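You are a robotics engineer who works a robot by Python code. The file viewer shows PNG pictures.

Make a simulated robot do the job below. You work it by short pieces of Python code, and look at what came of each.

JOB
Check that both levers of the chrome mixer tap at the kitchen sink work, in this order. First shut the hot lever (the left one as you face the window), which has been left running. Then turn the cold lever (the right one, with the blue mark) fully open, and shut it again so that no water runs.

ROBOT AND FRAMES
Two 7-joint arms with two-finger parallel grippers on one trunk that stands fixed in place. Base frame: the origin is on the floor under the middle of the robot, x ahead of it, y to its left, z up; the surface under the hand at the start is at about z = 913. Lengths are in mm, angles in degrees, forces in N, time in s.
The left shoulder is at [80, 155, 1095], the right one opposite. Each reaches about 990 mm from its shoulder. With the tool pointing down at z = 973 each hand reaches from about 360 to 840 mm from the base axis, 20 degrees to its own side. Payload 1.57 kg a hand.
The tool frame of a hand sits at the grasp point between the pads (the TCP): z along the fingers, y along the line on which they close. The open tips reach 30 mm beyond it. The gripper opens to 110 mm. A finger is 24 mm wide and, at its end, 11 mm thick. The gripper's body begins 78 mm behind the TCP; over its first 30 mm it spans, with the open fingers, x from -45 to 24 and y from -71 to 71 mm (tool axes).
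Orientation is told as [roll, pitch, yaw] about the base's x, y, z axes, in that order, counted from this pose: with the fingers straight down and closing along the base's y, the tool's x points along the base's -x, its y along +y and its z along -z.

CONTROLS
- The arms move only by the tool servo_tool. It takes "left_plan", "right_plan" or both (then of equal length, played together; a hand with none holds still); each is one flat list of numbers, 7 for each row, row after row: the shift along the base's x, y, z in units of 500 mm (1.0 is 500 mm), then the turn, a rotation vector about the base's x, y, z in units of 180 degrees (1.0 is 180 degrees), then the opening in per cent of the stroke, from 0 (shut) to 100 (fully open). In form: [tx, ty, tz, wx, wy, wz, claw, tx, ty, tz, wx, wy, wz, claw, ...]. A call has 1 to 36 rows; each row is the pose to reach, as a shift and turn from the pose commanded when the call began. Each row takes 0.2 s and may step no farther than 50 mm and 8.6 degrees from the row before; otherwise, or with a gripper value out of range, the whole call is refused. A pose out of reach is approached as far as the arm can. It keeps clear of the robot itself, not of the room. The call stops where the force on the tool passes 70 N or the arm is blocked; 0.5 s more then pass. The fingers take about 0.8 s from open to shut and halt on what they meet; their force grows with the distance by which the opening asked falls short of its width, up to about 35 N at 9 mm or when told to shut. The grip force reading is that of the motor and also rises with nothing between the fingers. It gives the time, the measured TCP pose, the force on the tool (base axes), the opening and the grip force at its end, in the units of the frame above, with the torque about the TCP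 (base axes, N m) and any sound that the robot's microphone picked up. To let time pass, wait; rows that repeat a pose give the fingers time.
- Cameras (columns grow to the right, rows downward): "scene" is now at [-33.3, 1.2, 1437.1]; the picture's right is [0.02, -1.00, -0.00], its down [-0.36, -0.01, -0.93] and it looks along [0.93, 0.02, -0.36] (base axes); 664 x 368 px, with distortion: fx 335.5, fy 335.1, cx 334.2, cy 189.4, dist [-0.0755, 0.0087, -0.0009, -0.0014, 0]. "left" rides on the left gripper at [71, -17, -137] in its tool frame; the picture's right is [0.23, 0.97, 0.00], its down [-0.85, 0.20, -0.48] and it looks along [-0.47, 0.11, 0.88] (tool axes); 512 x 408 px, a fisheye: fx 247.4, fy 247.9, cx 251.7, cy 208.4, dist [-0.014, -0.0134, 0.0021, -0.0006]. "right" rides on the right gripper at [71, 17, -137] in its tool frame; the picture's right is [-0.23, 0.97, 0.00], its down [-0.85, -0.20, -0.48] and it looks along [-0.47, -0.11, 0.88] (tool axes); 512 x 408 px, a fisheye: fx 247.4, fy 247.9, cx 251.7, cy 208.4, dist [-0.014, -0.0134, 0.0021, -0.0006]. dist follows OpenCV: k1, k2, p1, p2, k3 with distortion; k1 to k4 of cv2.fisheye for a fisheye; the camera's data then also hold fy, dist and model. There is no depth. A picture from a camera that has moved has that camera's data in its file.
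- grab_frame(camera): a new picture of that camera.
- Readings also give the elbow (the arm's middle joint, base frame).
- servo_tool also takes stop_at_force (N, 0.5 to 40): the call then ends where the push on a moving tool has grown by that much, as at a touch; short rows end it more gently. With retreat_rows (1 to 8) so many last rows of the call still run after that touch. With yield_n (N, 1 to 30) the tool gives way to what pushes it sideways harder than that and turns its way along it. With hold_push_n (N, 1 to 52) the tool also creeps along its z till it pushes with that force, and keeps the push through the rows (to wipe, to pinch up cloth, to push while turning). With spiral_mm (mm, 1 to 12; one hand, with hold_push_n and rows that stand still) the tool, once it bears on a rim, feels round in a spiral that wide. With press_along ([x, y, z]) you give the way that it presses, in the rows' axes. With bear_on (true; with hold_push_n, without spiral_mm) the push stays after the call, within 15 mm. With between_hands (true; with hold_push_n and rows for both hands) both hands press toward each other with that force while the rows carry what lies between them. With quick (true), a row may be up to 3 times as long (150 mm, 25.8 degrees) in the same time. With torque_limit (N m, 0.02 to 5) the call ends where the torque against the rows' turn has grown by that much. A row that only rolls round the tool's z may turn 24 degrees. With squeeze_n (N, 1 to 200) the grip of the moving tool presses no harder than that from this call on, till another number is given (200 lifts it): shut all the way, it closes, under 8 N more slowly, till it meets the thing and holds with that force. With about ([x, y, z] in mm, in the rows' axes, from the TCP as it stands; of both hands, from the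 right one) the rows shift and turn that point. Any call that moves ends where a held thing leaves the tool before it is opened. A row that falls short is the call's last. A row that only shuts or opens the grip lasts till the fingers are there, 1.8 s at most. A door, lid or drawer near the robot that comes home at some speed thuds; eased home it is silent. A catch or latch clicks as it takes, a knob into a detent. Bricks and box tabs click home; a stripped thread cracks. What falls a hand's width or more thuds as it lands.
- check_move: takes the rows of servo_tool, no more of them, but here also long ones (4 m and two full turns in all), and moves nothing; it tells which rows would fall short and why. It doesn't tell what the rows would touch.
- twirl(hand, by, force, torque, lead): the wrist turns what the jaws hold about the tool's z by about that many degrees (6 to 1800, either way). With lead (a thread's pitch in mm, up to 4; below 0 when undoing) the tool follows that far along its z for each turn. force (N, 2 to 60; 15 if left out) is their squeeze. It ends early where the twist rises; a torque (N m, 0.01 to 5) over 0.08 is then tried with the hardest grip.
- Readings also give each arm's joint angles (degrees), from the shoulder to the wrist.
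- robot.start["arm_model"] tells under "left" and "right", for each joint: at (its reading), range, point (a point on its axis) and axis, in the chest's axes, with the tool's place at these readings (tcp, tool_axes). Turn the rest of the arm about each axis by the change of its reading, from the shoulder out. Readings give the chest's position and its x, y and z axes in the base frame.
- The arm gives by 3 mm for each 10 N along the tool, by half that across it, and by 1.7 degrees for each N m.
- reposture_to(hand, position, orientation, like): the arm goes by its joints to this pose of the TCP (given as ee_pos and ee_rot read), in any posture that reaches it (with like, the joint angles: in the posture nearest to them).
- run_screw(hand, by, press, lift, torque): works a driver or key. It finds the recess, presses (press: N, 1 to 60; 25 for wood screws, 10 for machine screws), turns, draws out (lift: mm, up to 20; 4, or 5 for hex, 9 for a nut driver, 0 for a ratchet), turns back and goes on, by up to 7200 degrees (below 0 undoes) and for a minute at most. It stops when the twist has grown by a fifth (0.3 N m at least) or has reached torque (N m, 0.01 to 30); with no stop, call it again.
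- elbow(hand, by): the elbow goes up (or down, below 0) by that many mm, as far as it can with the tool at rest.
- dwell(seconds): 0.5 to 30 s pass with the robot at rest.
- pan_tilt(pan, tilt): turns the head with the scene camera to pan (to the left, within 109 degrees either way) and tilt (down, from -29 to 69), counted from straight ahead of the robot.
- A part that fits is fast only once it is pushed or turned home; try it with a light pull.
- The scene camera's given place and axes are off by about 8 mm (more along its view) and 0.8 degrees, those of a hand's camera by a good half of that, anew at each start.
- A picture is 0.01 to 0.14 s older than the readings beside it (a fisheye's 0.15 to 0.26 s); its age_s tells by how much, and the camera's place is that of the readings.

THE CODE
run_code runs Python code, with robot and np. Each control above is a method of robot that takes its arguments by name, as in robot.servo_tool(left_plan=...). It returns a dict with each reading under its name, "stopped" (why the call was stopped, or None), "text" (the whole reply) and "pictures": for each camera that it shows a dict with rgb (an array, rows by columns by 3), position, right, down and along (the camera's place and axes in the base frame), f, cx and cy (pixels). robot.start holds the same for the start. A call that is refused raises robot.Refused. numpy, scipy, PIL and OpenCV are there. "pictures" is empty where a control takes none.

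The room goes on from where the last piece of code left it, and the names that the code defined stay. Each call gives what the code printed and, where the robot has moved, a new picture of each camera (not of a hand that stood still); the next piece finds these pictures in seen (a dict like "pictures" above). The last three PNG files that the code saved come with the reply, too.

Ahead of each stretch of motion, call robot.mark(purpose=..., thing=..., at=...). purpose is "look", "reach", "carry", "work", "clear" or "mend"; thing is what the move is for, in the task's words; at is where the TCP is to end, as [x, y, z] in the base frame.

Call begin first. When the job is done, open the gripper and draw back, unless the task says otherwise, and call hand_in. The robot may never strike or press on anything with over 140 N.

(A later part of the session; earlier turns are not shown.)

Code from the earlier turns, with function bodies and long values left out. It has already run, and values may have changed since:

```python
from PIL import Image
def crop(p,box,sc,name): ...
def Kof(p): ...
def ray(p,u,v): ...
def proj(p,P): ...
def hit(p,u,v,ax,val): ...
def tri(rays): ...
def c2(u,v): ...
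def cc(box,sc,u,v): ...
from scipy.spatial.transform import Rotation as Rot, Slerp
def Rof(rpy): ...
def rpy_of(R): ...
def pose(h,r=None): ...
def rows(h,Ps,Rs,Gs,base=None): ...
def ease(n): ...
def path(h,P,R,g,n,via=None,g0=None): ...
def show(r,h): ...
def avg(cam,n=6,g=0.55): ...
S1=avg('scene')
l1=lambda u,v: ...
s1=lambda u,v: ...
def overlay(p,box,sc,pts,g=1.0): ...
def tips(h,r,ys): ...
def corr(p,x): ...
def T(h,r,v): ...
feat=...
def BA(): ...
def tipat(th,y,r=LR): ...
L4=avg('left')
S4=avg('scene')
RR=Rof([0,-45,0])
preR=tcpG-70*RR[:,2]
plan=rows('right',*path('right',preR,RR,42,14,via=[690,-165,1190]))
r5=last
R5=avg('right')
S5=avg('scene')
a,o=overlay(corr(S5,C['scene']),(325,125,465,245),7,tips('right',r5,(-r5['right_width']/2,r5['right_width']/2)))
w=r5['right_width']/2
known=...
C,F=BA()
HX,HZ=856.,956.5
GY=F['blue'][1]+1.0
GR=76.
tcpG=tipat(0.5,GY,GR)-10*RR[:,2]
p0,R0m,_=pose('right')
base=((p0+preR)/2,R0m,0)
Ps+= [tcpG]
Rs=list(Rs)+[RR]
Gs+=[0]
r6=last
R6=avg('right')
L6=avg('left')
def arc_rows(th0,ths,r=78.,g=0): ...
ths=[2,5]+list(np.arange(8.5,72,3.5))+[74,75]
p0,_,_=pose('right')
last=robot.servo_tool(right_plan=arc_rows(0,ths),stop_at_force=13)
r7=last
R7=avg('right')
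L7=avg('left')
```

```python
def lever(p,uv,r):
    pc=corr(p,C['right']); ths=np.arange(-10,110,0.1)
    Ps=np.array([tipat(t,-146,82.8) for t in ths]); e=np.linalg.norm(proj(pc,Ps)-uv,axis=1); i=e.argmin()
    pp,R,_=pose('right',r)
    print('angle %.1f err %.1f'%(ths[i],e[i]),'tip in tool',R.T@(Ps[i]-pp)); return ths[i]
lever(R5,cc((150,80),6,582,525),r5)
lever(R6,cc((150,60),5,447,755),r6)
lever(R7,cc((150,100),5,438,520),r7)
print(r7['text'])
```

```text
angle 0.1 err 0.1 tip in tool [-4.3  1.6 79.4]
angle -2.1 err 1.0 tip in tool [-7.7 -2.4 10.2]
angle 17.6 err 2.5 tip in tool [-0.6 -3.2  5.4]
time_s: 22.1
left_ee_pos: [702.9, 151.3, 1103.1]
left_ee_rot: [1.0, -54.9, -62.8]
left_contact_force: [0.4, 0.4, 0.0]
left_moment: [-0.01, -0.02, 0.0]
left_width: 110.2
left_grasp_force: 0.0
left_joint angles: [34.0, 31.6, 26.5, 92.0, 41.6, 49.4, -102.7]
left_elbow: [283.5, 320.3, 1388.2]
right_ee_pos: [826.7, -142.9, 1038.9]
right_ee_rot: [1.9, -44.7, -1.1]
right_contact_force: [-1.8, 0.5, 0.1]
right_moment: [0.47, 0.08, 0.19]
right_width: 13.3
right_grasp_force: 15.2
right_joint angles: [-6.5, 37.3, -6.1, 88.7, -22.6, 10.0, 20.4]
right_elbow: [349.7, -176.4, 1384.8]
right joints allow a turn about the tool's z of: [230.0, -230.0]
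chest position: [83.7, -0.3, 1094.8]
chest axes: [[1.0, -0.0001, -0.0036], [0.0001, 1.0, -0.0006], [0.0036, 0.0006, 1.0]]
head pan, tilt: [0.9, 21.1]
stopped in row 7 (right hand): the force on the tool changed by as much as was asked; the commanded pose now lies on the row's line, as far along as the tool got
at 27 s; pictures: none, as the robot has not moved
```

```python
def Rlean(th,a):
    t=np.radians(th); return Rot.from_rotvec(np.array([np.cos(t),0,np.sin(t)])*a,degrees=True).as_matrix()@RR
Q=np.array([3,0,14.])
def qstate(r=None):
    p,R,_=pose('right',r); q=p+R@Q
    return np.degrees(np.arctan2(HX-q[0],q[2]-HZ)),np.hypot(HX-q[0],q[2]-HZ),q[1]
th0,rq,yq=qstate(); print(th0,rq,yq)
ths=[th0+1.5,th0+4]+list(np.linspace(th0+7.5,76,16))+[78.5,80]
Rs=[Rlean(t,6.5*min(1,(i+1)/5)) for i,t in enumerate(ths)]
YQ=-144.0
Ps=[tipat(t,yq+(YQ-yq)*min(1,(i+1)/5),rq)-R@Q for i,(t,R) in enumerate(zip(ths,Rs))]
base=(pose('right')[0],RR,0)
plan=rows('right',Ps,Rs,[0]*len(Ps),base)
robot.mark(purpose='work',thing='cold lever',at=[float(x) for x in tipat(90,YQ,rq)-Rlean(90,6.5)@Q])
last=robot.servo_tool(right_plan=plan,stop_at_force=24,squeeze_n=13); show(last,'right'); print(Ps[-1],rpy_of(Rs[-1]),qstate())
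r8=last; cmd=(Ps[-1],Rs[-1],0)
R8=avg('right',2);L8=avg('left',2)
crop(R8,(150,100,370,320),5,'a.png');crop(L8,(180,100,300,220),8,'b.png')
```

```text
17.05692788847485 73.58062721699254 -142.58391982293614
None t 32.2
  ee_pos [776.6, -144.8, 983.5]
  ee_rot [2.2, -45.5, 5.7]
  contact_force [-2.4, 1.8, 4.5]
  moment [0.19, -0.17, 0.41]
  width 10.8
  grasp_force 13.7
  joint angles [-0.7, 35.9, -2.1, 102.3, -23.2, -3.5, 12.9]
  elbow [341.6, -200.6, 1385.7]
[ 775.8 -145.1  981.3] [  1.6 -45.1   5.3] (np.float64(78.12857216450061), np.float64(73.18214054844753), np.float64(-143.48304337558613))
at 34 s; pictures: scene, right, a.png, b.png
```

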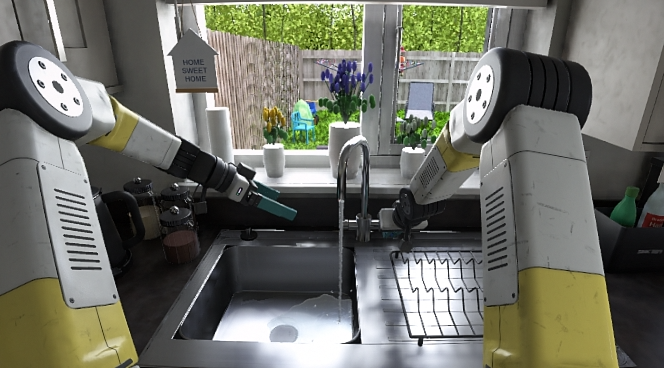

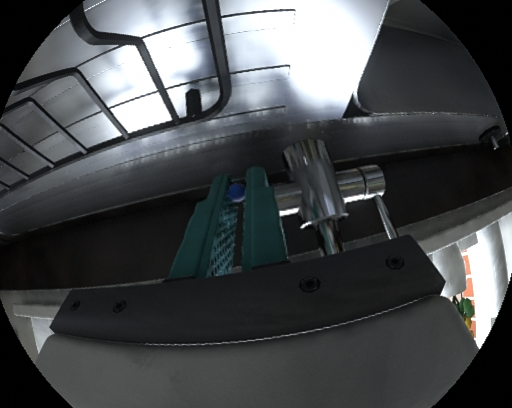

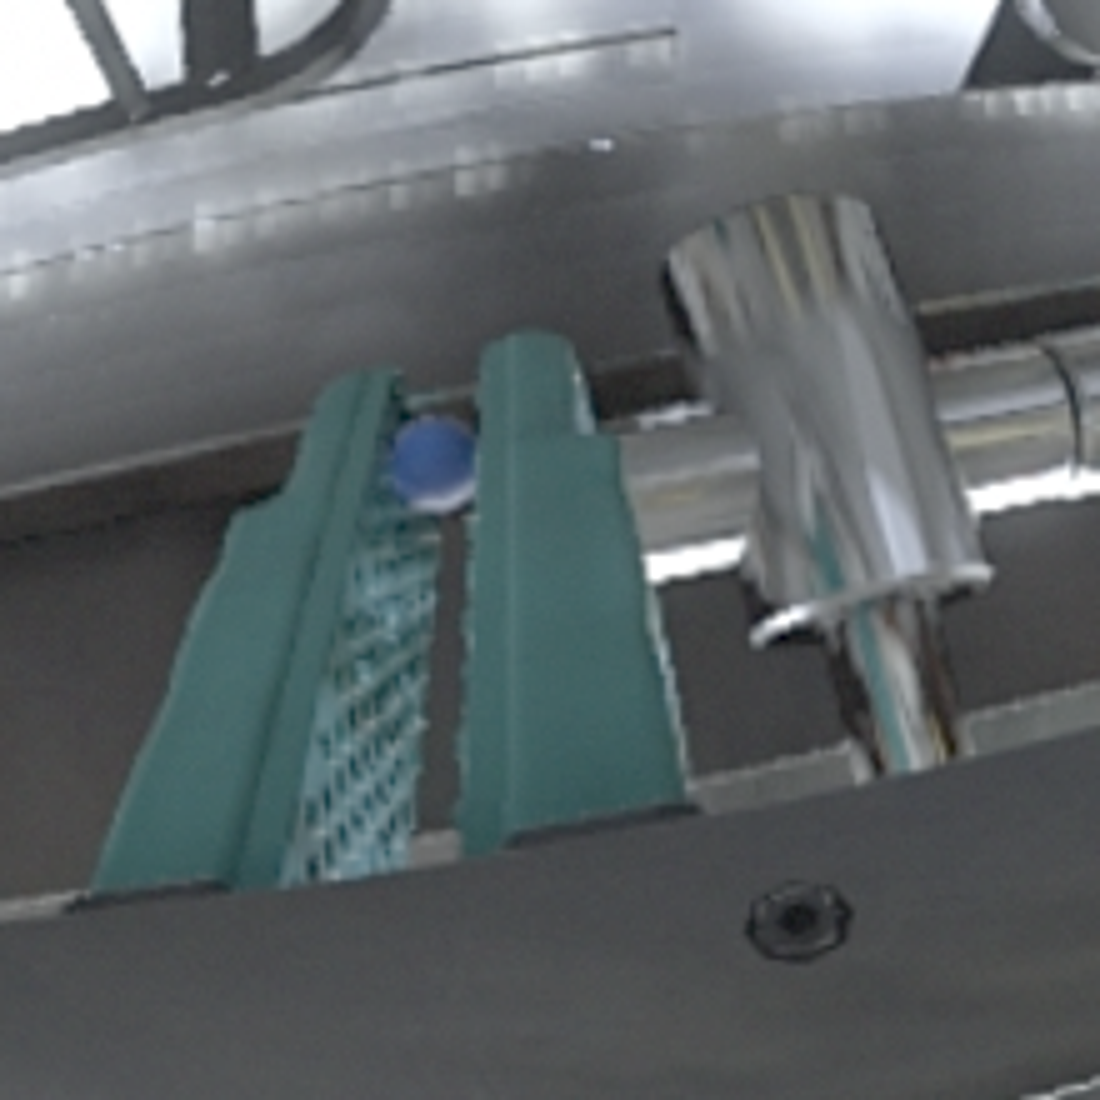

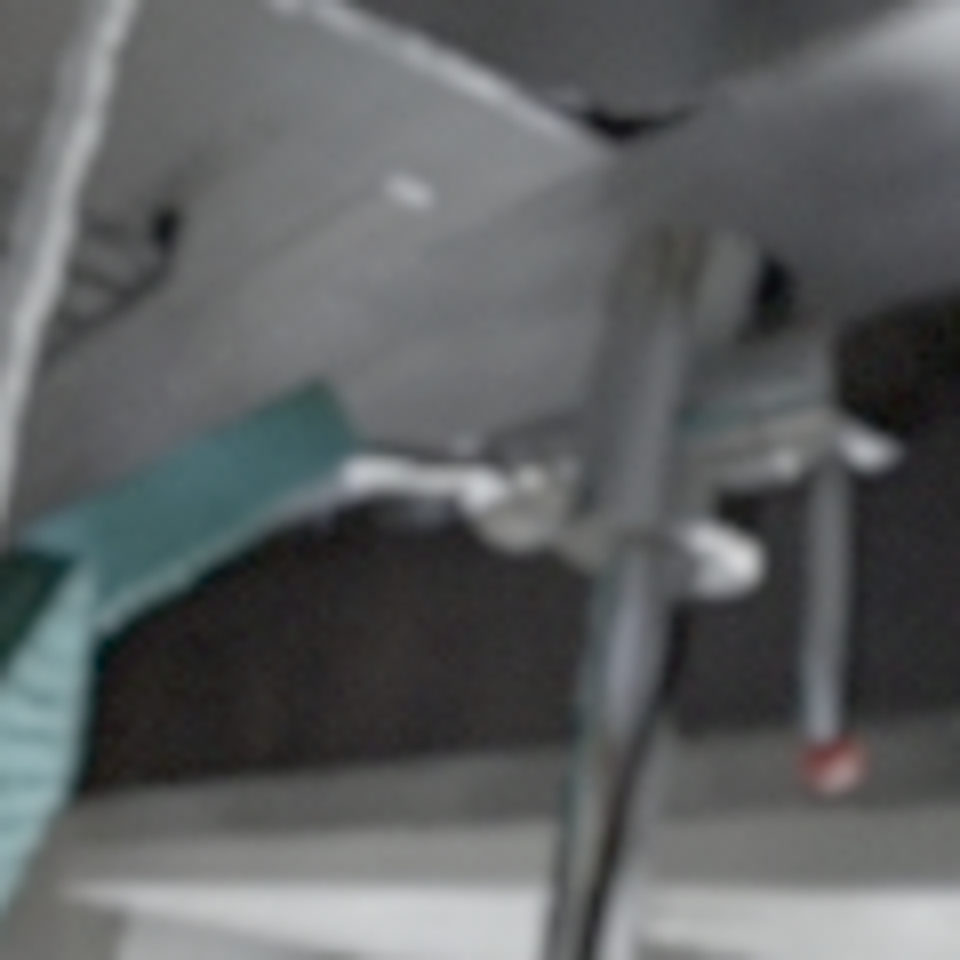

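```python
lever(R8,cc((150,100),5,436,463),r8)
ths=[81.5,83.5,85.5,87.5,89,90.5,92,93,94,95,96]
Rs=[Rlean(t,6.5) for t in ths]
Ps=[tipat(t,YQ,rq)-R@Q for t,R in zip(ths,Rs)]
last=robot.servo_tool(right_plan=rows('right',Ps,Rs,[0]*len(Ps),cmd),stop_at_force=12); show(last,'right'); print(Ps[-1],rpy_of(Rs[-1]),qstate())
r9=last; cmd=(Ps[-1],Rs[-1],0)
R9=avg('right',2);L9=avg('left',2)
crop(R9,(150,100,370,320),5,'a.png')
a,o=overlay(corr(L9,C['left']),(180,100,300,220),8,[tipat(t,-135.5-0.127*r,r) for t in (80,90) for r in (20,35,50)]);a.save('b.png');print(o)
```

```text
angle 78.1 err 0.3 tip in tool [ 8.3 -1.3  5.7]
stopped in row 7 (right hand): the force on the tool changed by as much as was asked; the commanded pose now lies on the row's line, as far along as the tool got t 39.6
  ee_pos [776.2, -144.8, 978.0]
  ee_rot [0.7, -45.1, 7.3]
  contact_force [2.1, 2.9, 0.1]
  moment [0.08, 0.09, 0.43]
  width 10.3
  grasp_force 12.9
  joint angles [-1.7, 36.3, -3.3, 102.3, -23.3, -3.7, 12.4]
  elbow [341.6, -198.2, 1384.0]
[ 775.1 -144.7  960.8] [ -1.  -45.    7.1] (np.float64(82.49754451251026), np.float64(72.7089825719526), np.float64(-143.63944733133476))
[(466, 470), (412, 463), (356, 455), (468, 457), (415, 440), (361, 422)]
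at 41 s; pictures: scene, right, a.png, b.png
```

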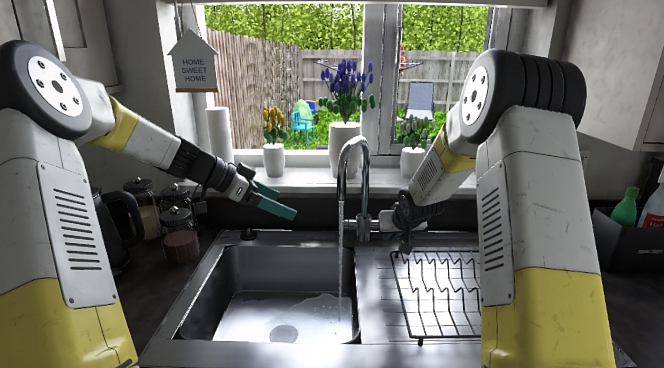

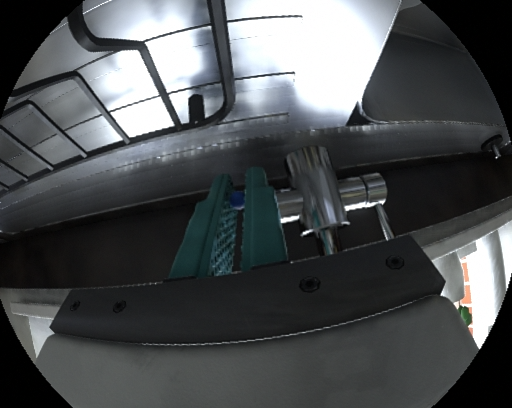

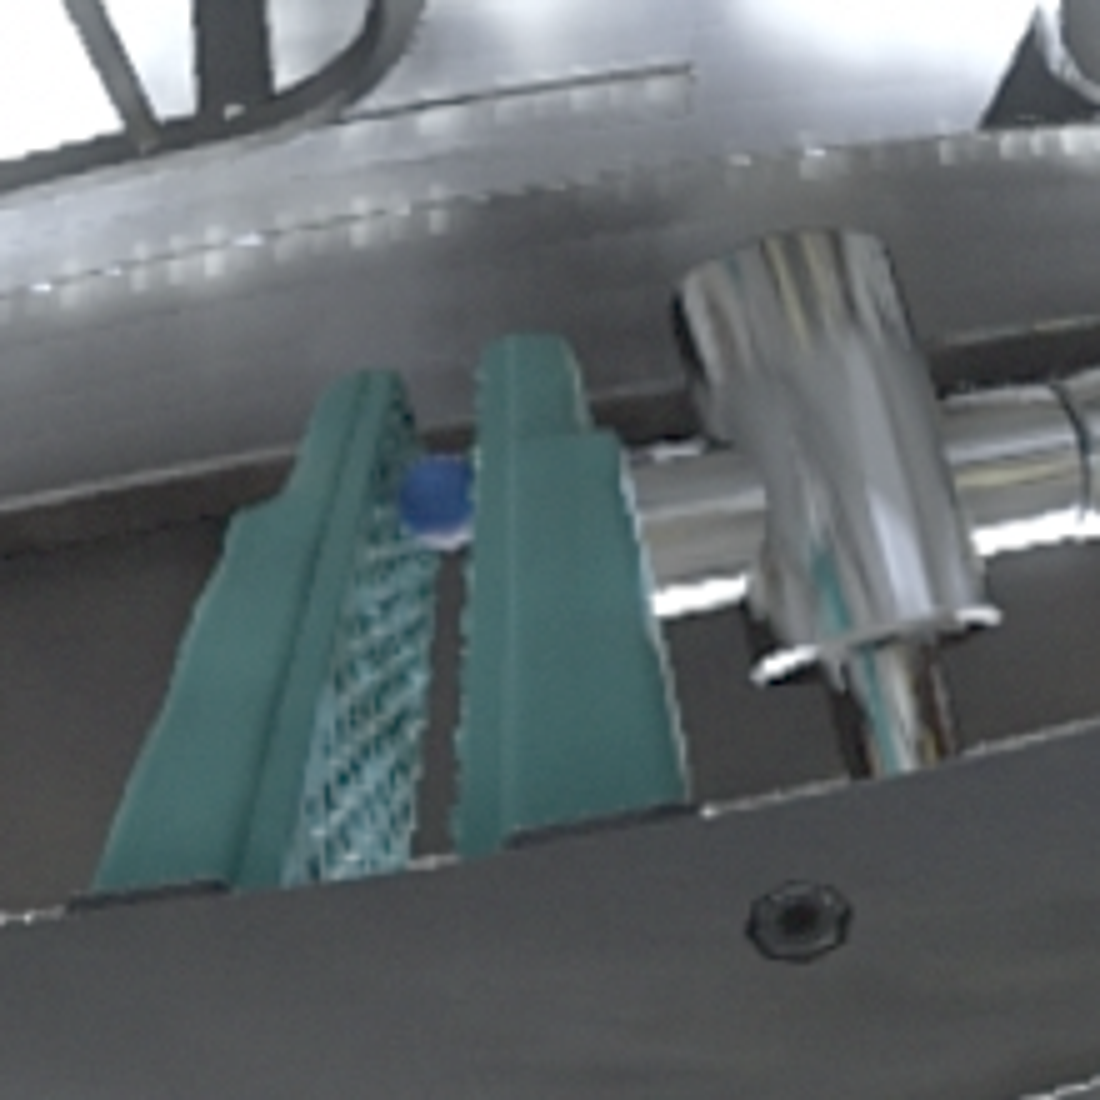

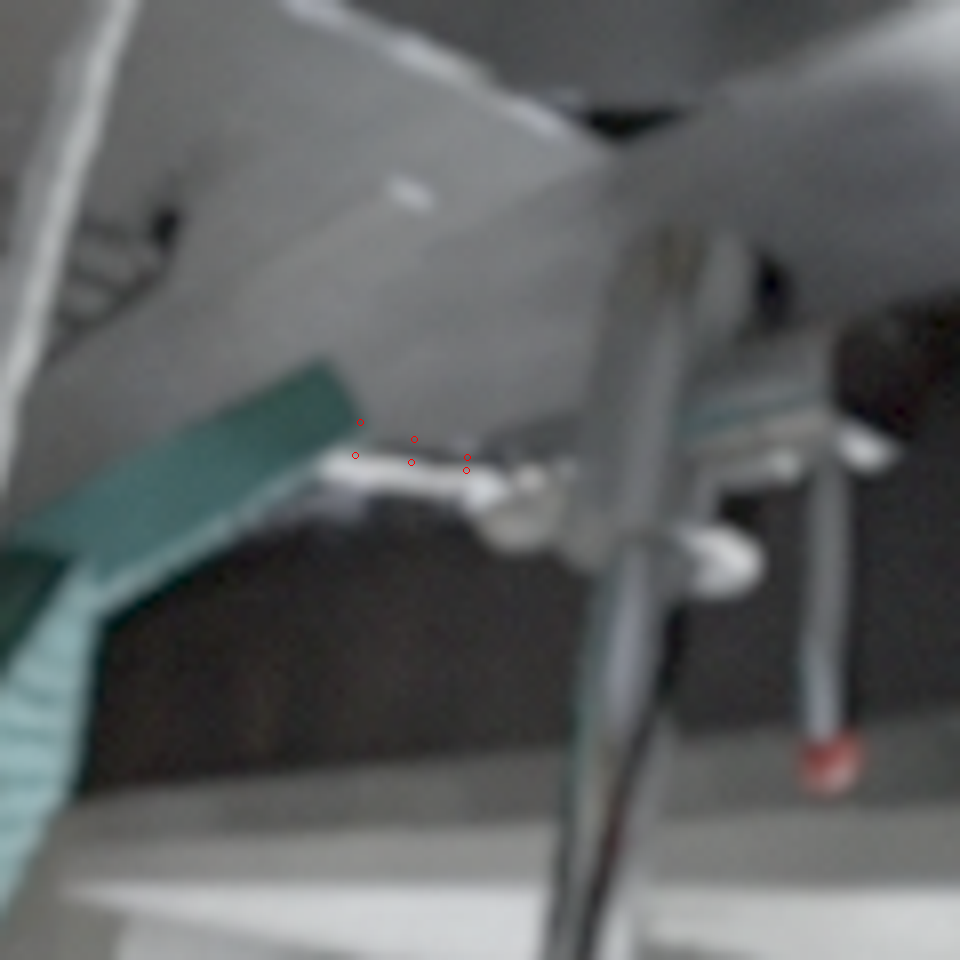

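```python
thl=lever(R9,cc((150,100),5,445,502),r9)
p,R,_=pose('right')
Q=R.T@(tipat(thl,YQ,73.)-p); Q[1]=0; print(Q,qstate())
th0,rq,yq=qstate()
ths=[th0-1.5,th0-4]+list(np.linspace(th0-7.5,10,18))+[7,4.5,2.5,1,-0.3,-1.5,-2.5,-3.5]
Rs=[Rlean(t,6.5) for t in ths]
Ps=[tipat(t,yq,rq)-R@Q for t,R in zip(ths,Rs)]
base=(p,Rlean(86,6.5),0)
robot.mark(purpose='work',thing='cold lever',at=[float(x) for x in tipat(0,yq,rq)-Rlean(0,6.5)@Q])
last=robot.servo_tool(right_plan=rows('right',Ps,Rs,[0]*len(Ps),base),stop_at_force=22); show(last,'right'); print(Ps[-1],rpy_of(Rs[-1]),qstate())
r10=last; cmd=(Ps[-1],Rs[-1],0)
R10=avg('right',3);L10=avg('left',3)
crop(R10,(150,60,370,280),5,'a.png')
a,o=overlay(corr(L10,C['left']),(190,130,310,250),8,[tipat(t,-135.5-0.127*r,r) for t in (0,) for r in (20,35,50)]);a.save('b.png');print(o)
```

```text
angle 77.4 err 1.2 tip in tool [ 3.2 -1.1  1.6]
[-2.1  0.  10. ] (np.float64(77.40691294263506), np.float64(73.05589177176198), np.float64(-143.58755129074987))
None t 47.9
  ee_pos [849.5, -143.9, 1035.8]
  ee_rot [9.7, -44.0, -7.1]
  contact_force [-6.5, 1.7, 2.5]
  moment [0.41, 0.15, 0.05]
  width 10.6
  grasp_force 15.2
  joint angles [1.2, 40.5, 3.1, 82.8, -18.8, 12.7, 16.5]
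  elbow [362.6, -202.4, 1363.0]
[ 851.9 -144.2 1035. ] [  9.1 -44.6  -6.8] (np.float64(-1.5734957494105395), np.float64(73.69448745760866), np.float64(-143.261010155705))
[(438, 314), (424, 370), (409, 427)]
at 48 s; pictures: scene, right, a.png, b.png
```

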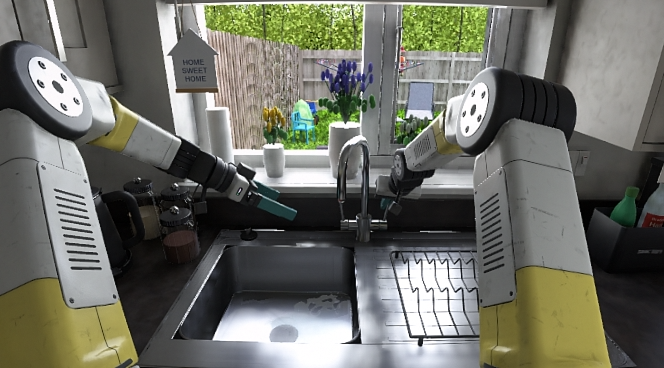

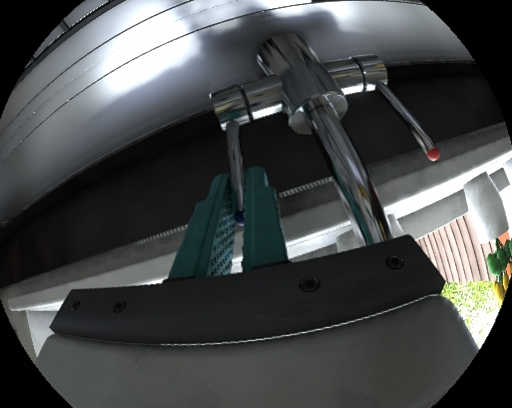

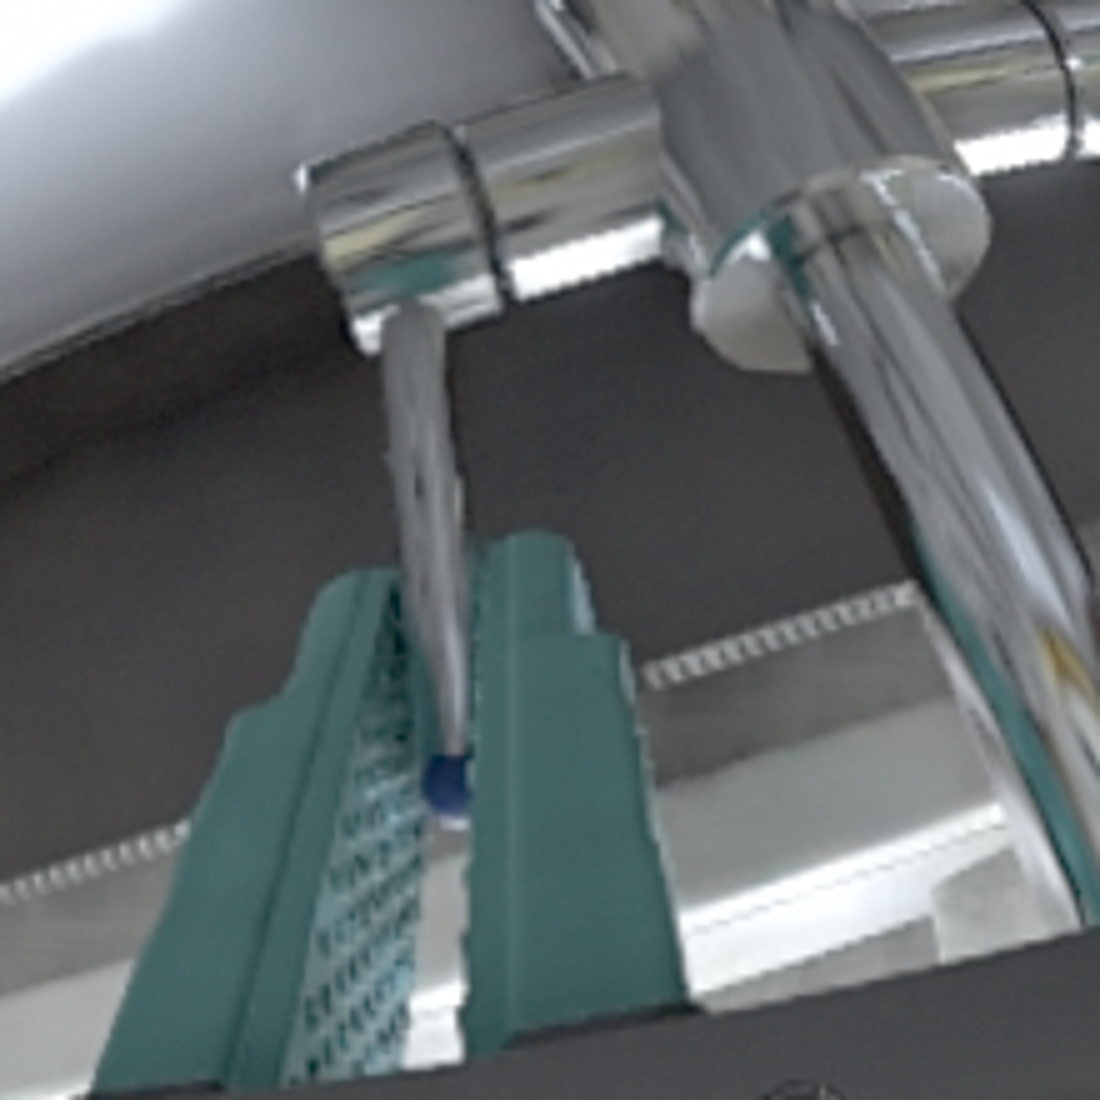

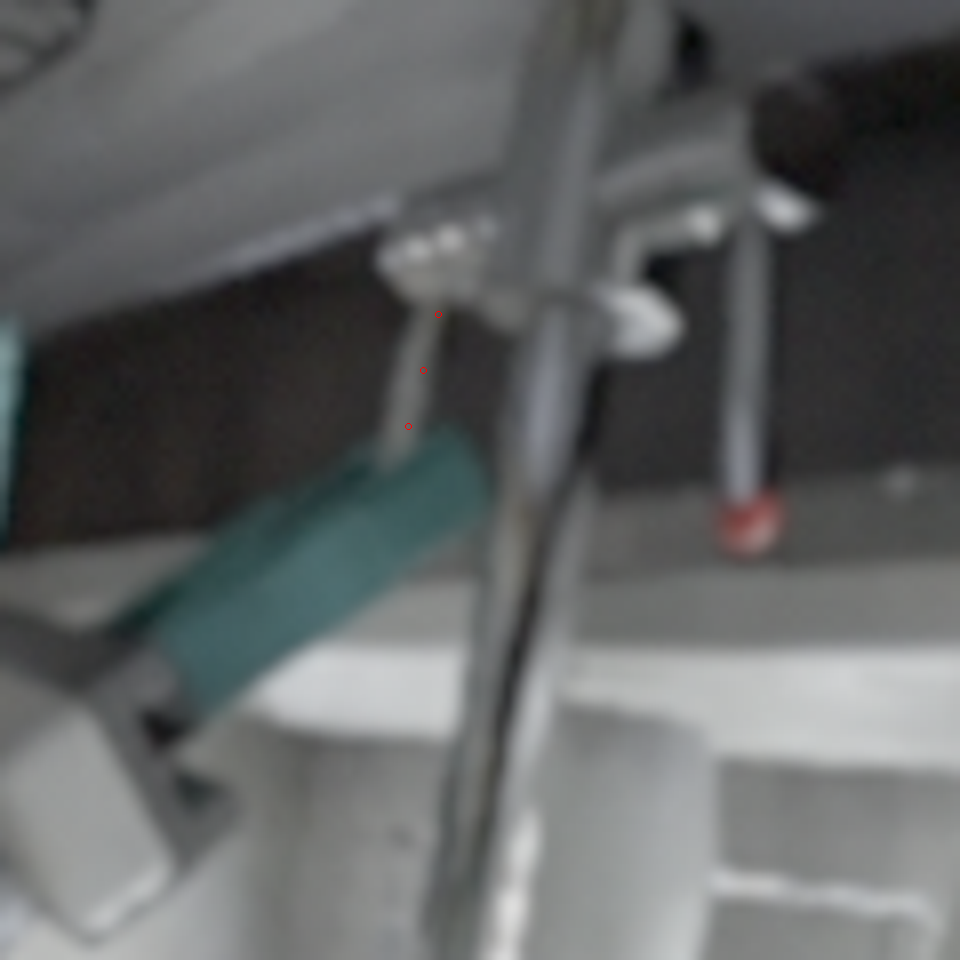

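```python
lever(R10,cc((150,60),5,458,790),r10)
lever(R6,cc((150,60),5,447,756),r6)
ims=[]
for p in (R6,R10):
    a,o=overlay(corr(p,C['right']),(205,75,285,240),7,[tipat(0,-146,82.8),[856,-137.7,971],[856,-146,956.5]]); ims.append(np.array(a));print(o)
Image.fromarray(np.hstack(ims)).save('a.png')
ims=[]
for p in (L4,L6,L10):
    a,o=overlay(corr(p,C['left']),(225,150,260,205),12,[tipat(0,-135.5-0.127*r,r) for r in (20,35,50)]); ims.append(np.array(a));print(o)
Image.fromarray(np.hstack(ims)).save('b.png')
for p,uv in ((R5,(393.5,139.5)),(R6,(436.5,169.5)),(R10,(432.5,154.5))):
    print(proj(corr(p,C['right']),[855.5,-5.7,1039.5]))
    im=p['rgb'].astype(int); m=(im[...,0]-im[...,2]>50); u,v=int(uv[0]),int(uv[1]); yy,xx=np.nonzero(m[v-10:v+11,u-10:u+11]); print('  ',xx.mean()+u-10,yy.mean()+v-10)
```

```text
angle 0.4 err 0.0 tip in tool [-6.8 -1.6  1.5]
angle -2.3 err 1.1 tip in tool [-7.9 -2.4 10.4]
[(239, 939), (218, 284), (124, 203)]
[(257, 1003), (158, 341), (52, 268)]
[(246, 231), (224, 315), (202, 400)]
[(244, 230), (222, 315), (200, 399)]
[(238, 231), (216, 315), (193, 400)]
[[394.7 139.8]]
   393.671875 138.9375
[[438.8 166. ]]
   437.12 168.2
[[435. 152.]]
   433.32954545454544 153.0
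at 48 s; pictures: a.png, b.png
```

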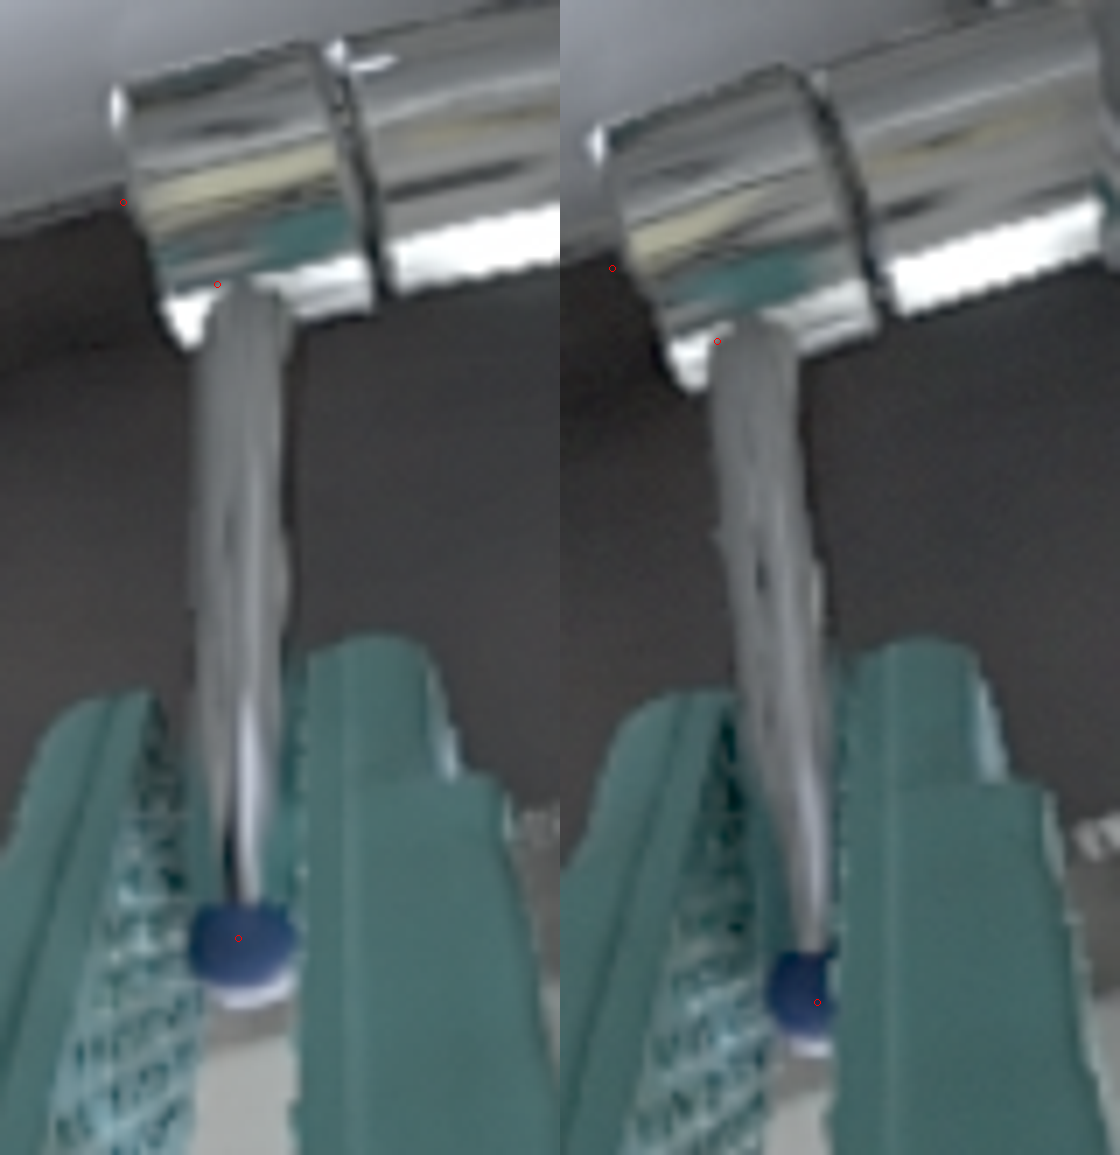

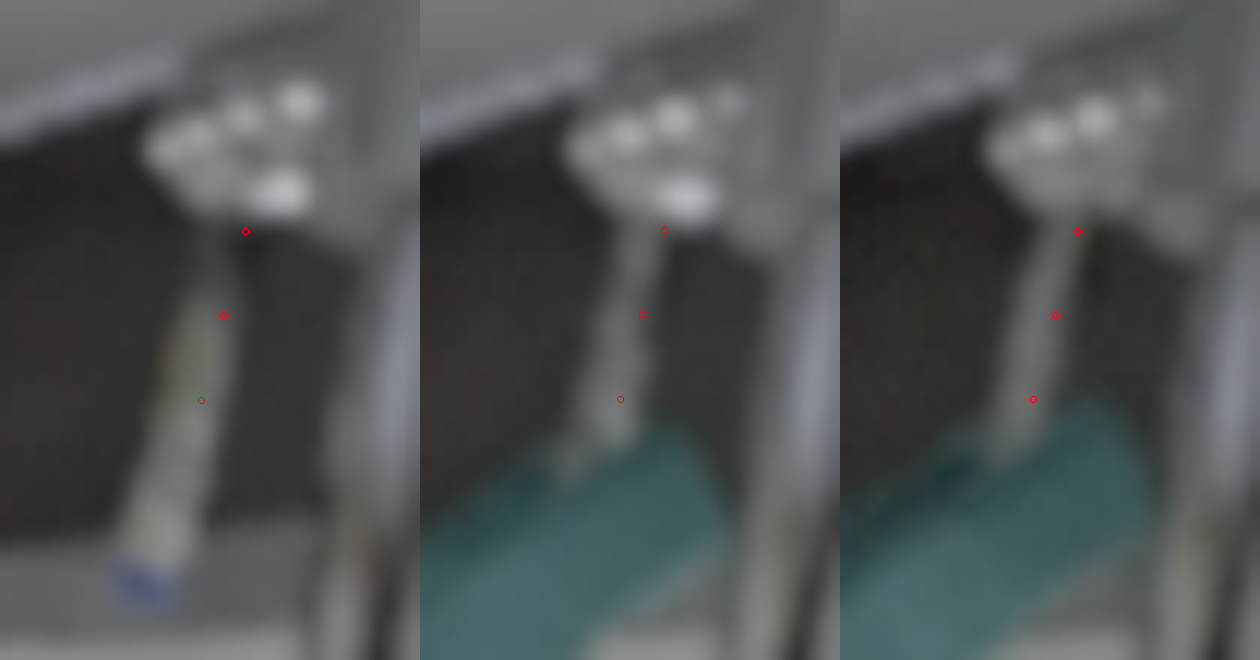

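```python
p,R,_=pose('right')
robot.mark(purpose='work',thing='cold lever',at=[float(x) for x in p+[3,0,0]])
plan=[]
for d in (1.3,2.6,3.6): plan+=[d/500,0,-0.03*d/500,0,0,0,0]
last=robot.servo_tool(right_plan=plan); show(last,'right'); print(qstate())
r11=last
R11=avg('right',3);L11=avg('left',3)
ims=[]
for p in (R10,R11):
    a,o=overlay(corr(p,C['right']),(205,75,285,240),7,[tipat(0,-146,82.8),[856,-137.7,971],[856,-146,956.5]]); ims.append(np.array(a));print(o)
Image.fromarray(np.hstack(ims)).save('a.png')
ims=[]
for p in (L6,L10,L11):
    a,o=overlay(corr(p,C['left']),(225,150,260,205),12,[]); ims.append(np.array(a))
Image.fromarray(np.hstack(ims)).save('b.png')
```

```text
None t 48.7
  ee_pos [851.1, -143.1, 1035.9]
  ee_rot [9.3, -44.1, -7.0]
  contact_force [-12.6, 3.2, 4.3]
  moment [0.43, 0.12, 0.04]
  width 10.6
  grasp_force 14.3
  joint angles [1.1, 40.8, 3.0, 82.3, -18.9, 12.9, 16.4]
  elbow [367.8, -204.1, 1363.5]
(np.float64(-2.8183427030860297), np.float64(73.86238465272724), np.float64(-142.51676300181765))
[(257, 1003), (158, 341), (52, 268)]
[(253, 998), (155, 326), (48, 252)]
at 49 s; pictures: scene, a.png, b.png
```

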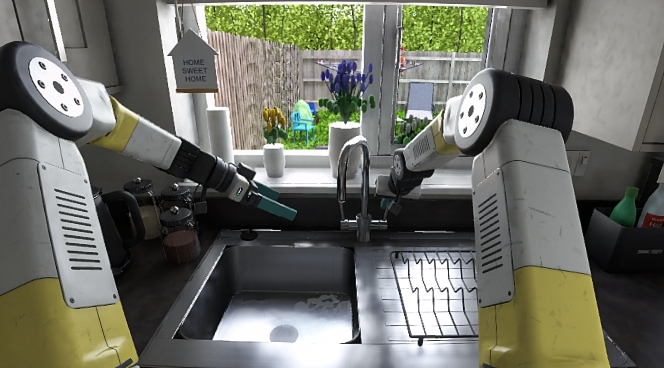

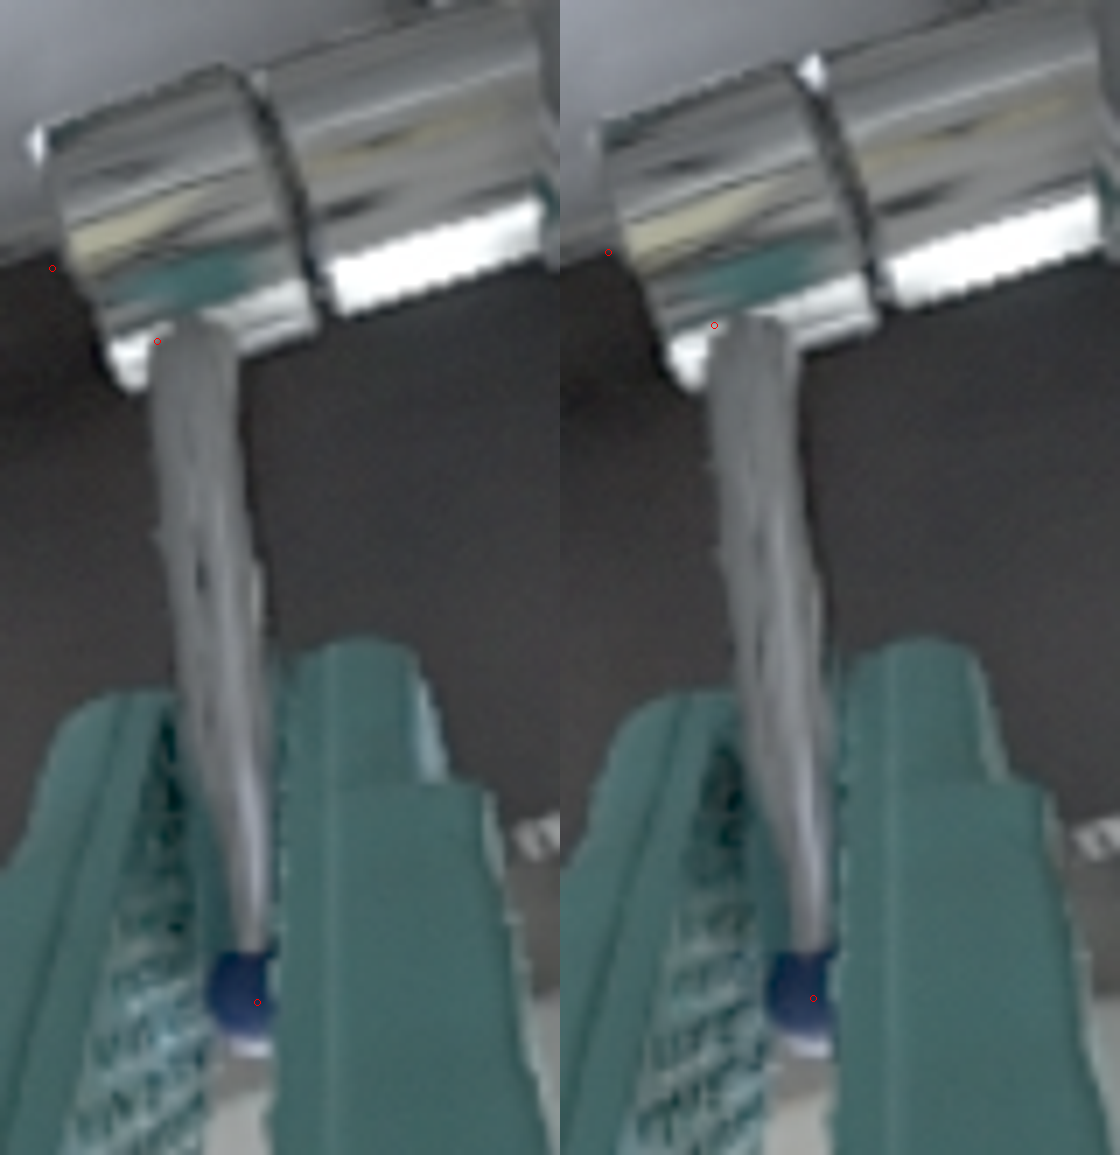

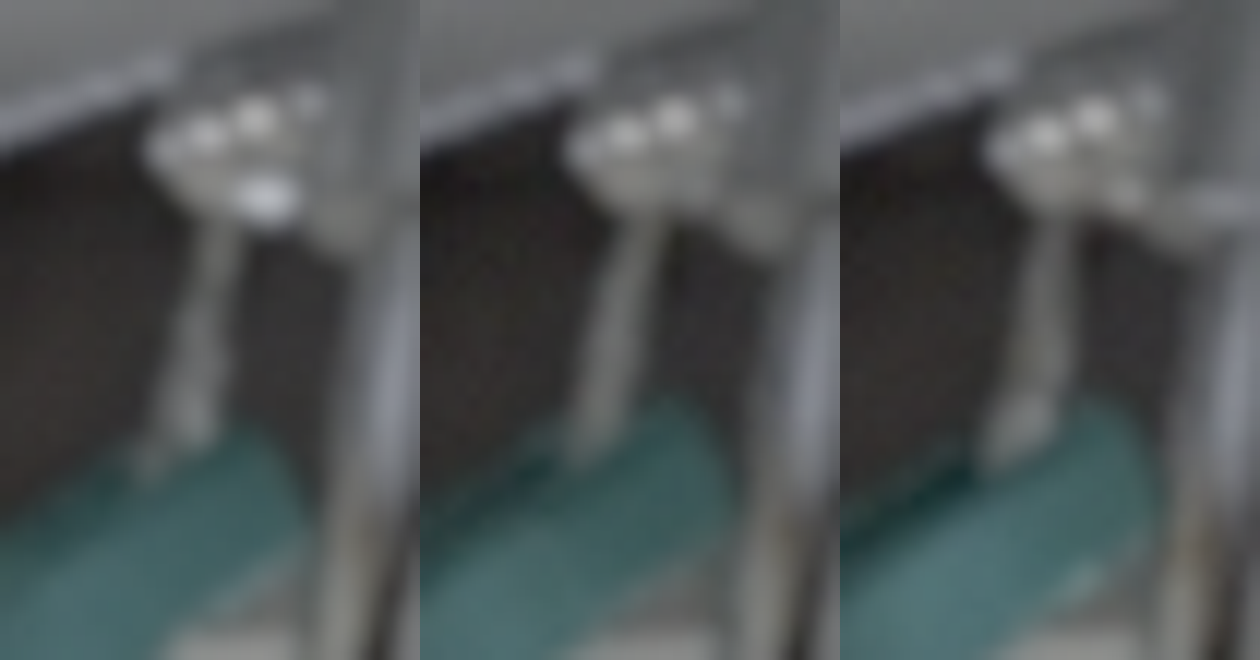

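```python
p,R,_=pose('right')
PRc=np.array([715,-195,1135.])
Ps,Rs,Gs=path('right',PRc,RR,100,10,via=p-90*R[:,2])
Ps=[p]+Ps;Rs=[R]+list(Rs);Gs=[38,38,38,38,38,45,62,80,95,100,100]
plan=rows('right',Ps,Rs,Gs); print(robot.check_move(right_plan=plan)['text'])
robot.mark(purpose='clear',thing='cold lever',at=[float(x) for x in PRc])
last=robot.servo_tool(right_plan=plan); show(last,'right')
r12=last
S12=avg('scene');L12=avg('left');R12=avg('right',3)
ims=[np.array(overlay(p,(325,130,420,330),5,[])[0]) for p in (S1,S4,S12)]
Image.fromarray(np.hstack(ims)).save('a.png')
ims=[np.array(overlay(p,(220,140,300,210),8,[])[0]) for p in (L4,L12)]
Image.fromarray(np.hstack(ims)).save('b.png')
def cen(p,u,v,ch,thr,w=6):
    im=p['rgb'].astype(float)[v-w:v+w+1,u-w:u+w+1]; m=np.clip((im[...,2]-im[...,0])*ch-thr,0,None); yy,xx=np.mgrid[-w:w+1,-w:w+1]
    return round(u+(m*xx).sum()/m.sum(),2),round(v+(m*yy).sum()/m.sum(),2)
for p in (S1,S4,S12): print(cen(p,388,199,1,10))
for p in (L4,L12): print(cen(p,237,198,1,10),cen(p,284,195,-1,20))
```

```text
every row is in reach
None t 52.4
  ee_pos [720.2, -199.2, 1132.4]
  ee_rot [-0.5, -45.2, 0.4]
  contact_force [0.1, 0.5, 0.8]
  moment [0.02, -0.03, 0.0]
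  width 109.4
  grasp_force 0.0
  joint angles [-1.3, 16.5, -3.0, 105.4, -22.2, 13.3, 14.4]
  elbow [229.7, -213.0, 1456.2]
(np.float64(388.38), np.float64(199.84))
(np.float64(388.36), np.float64(200.0))
(np.float64(389.44), np.float64(198.71))
(np.float64(236.63), np.float64(198.62)) (np.float64(283.16), np.float64(194.23))
(np.float64(236.62), np.float64(198.77)) (np.float64(283.19), np.float64(194.57))
at 52 s; pictures: scene, right, a.png, b.png
```

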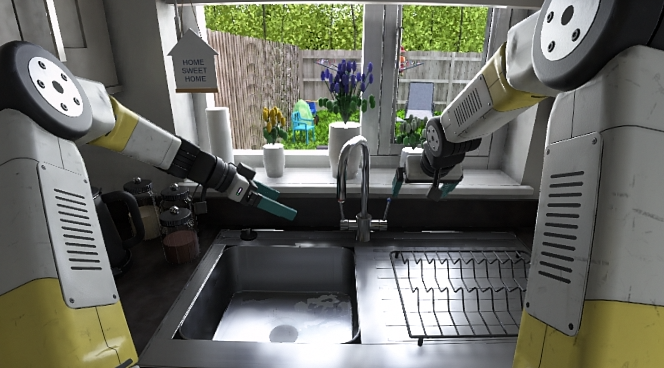

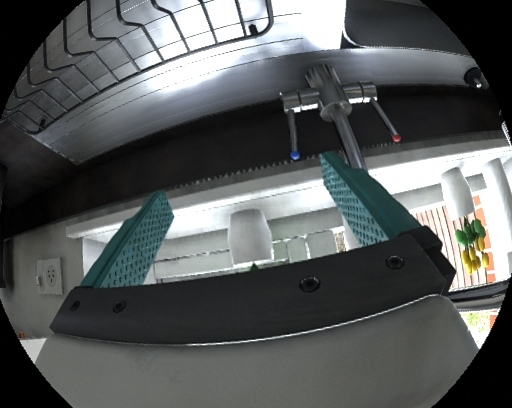

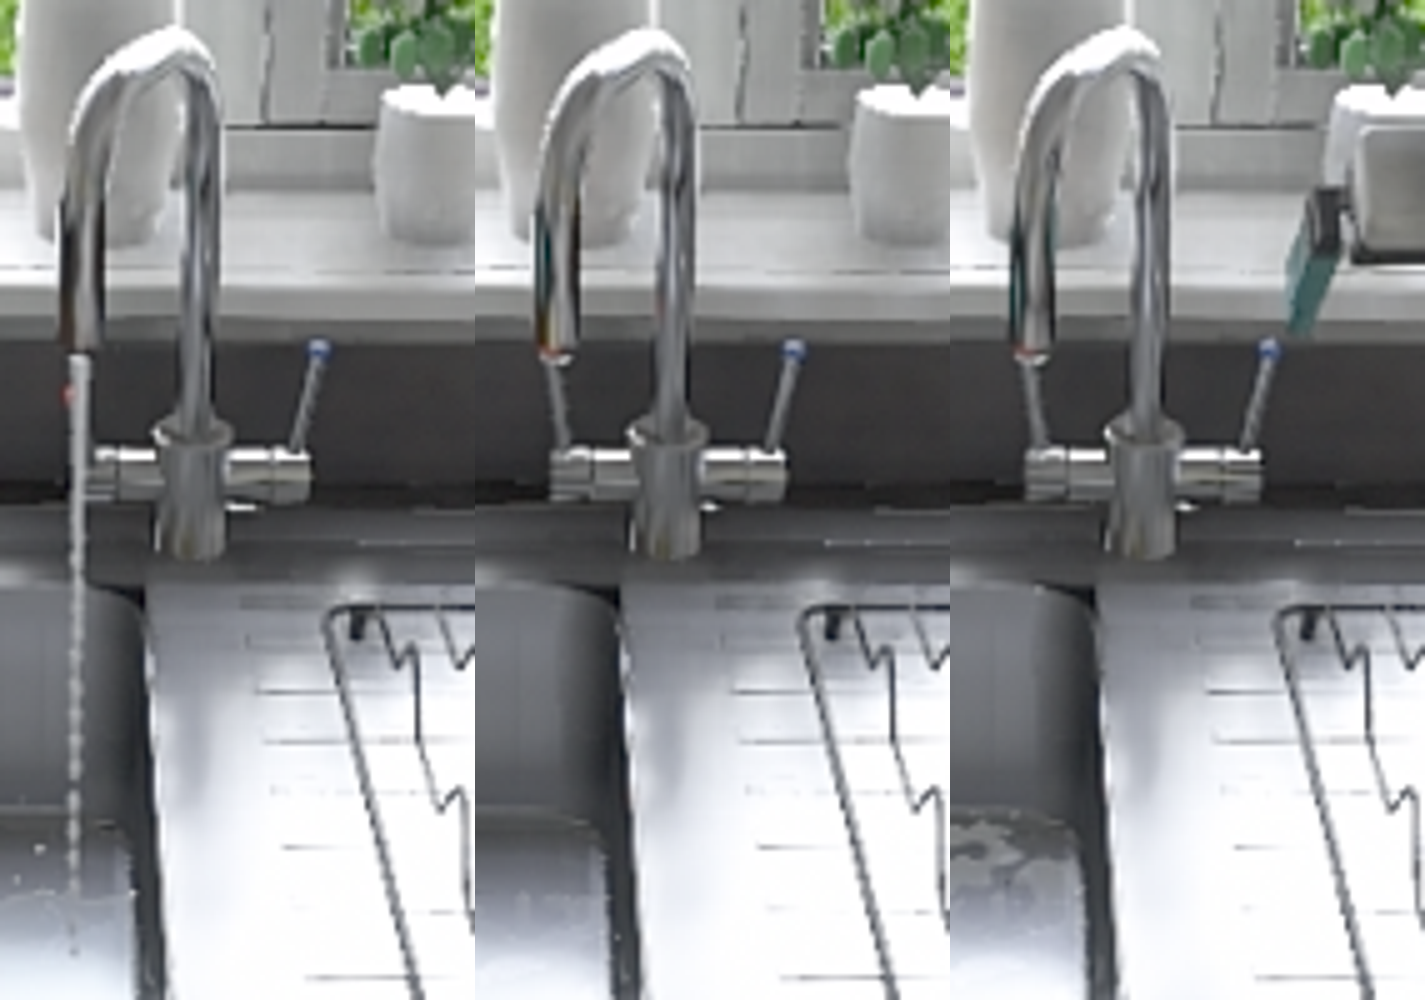

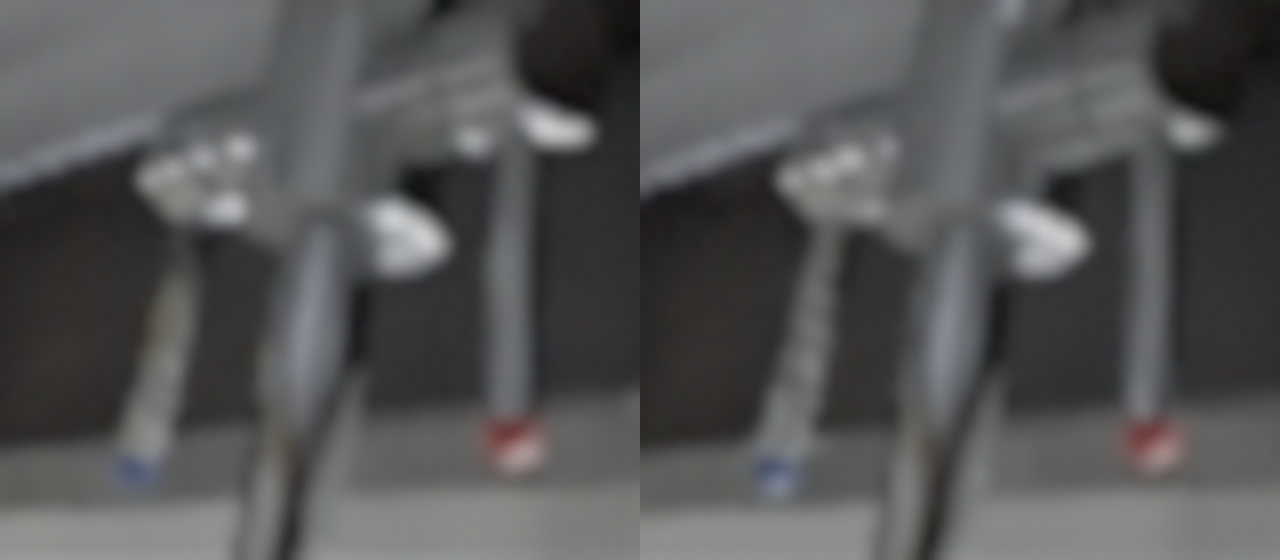

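Request:
hand_in()

```text
Handed in.
```

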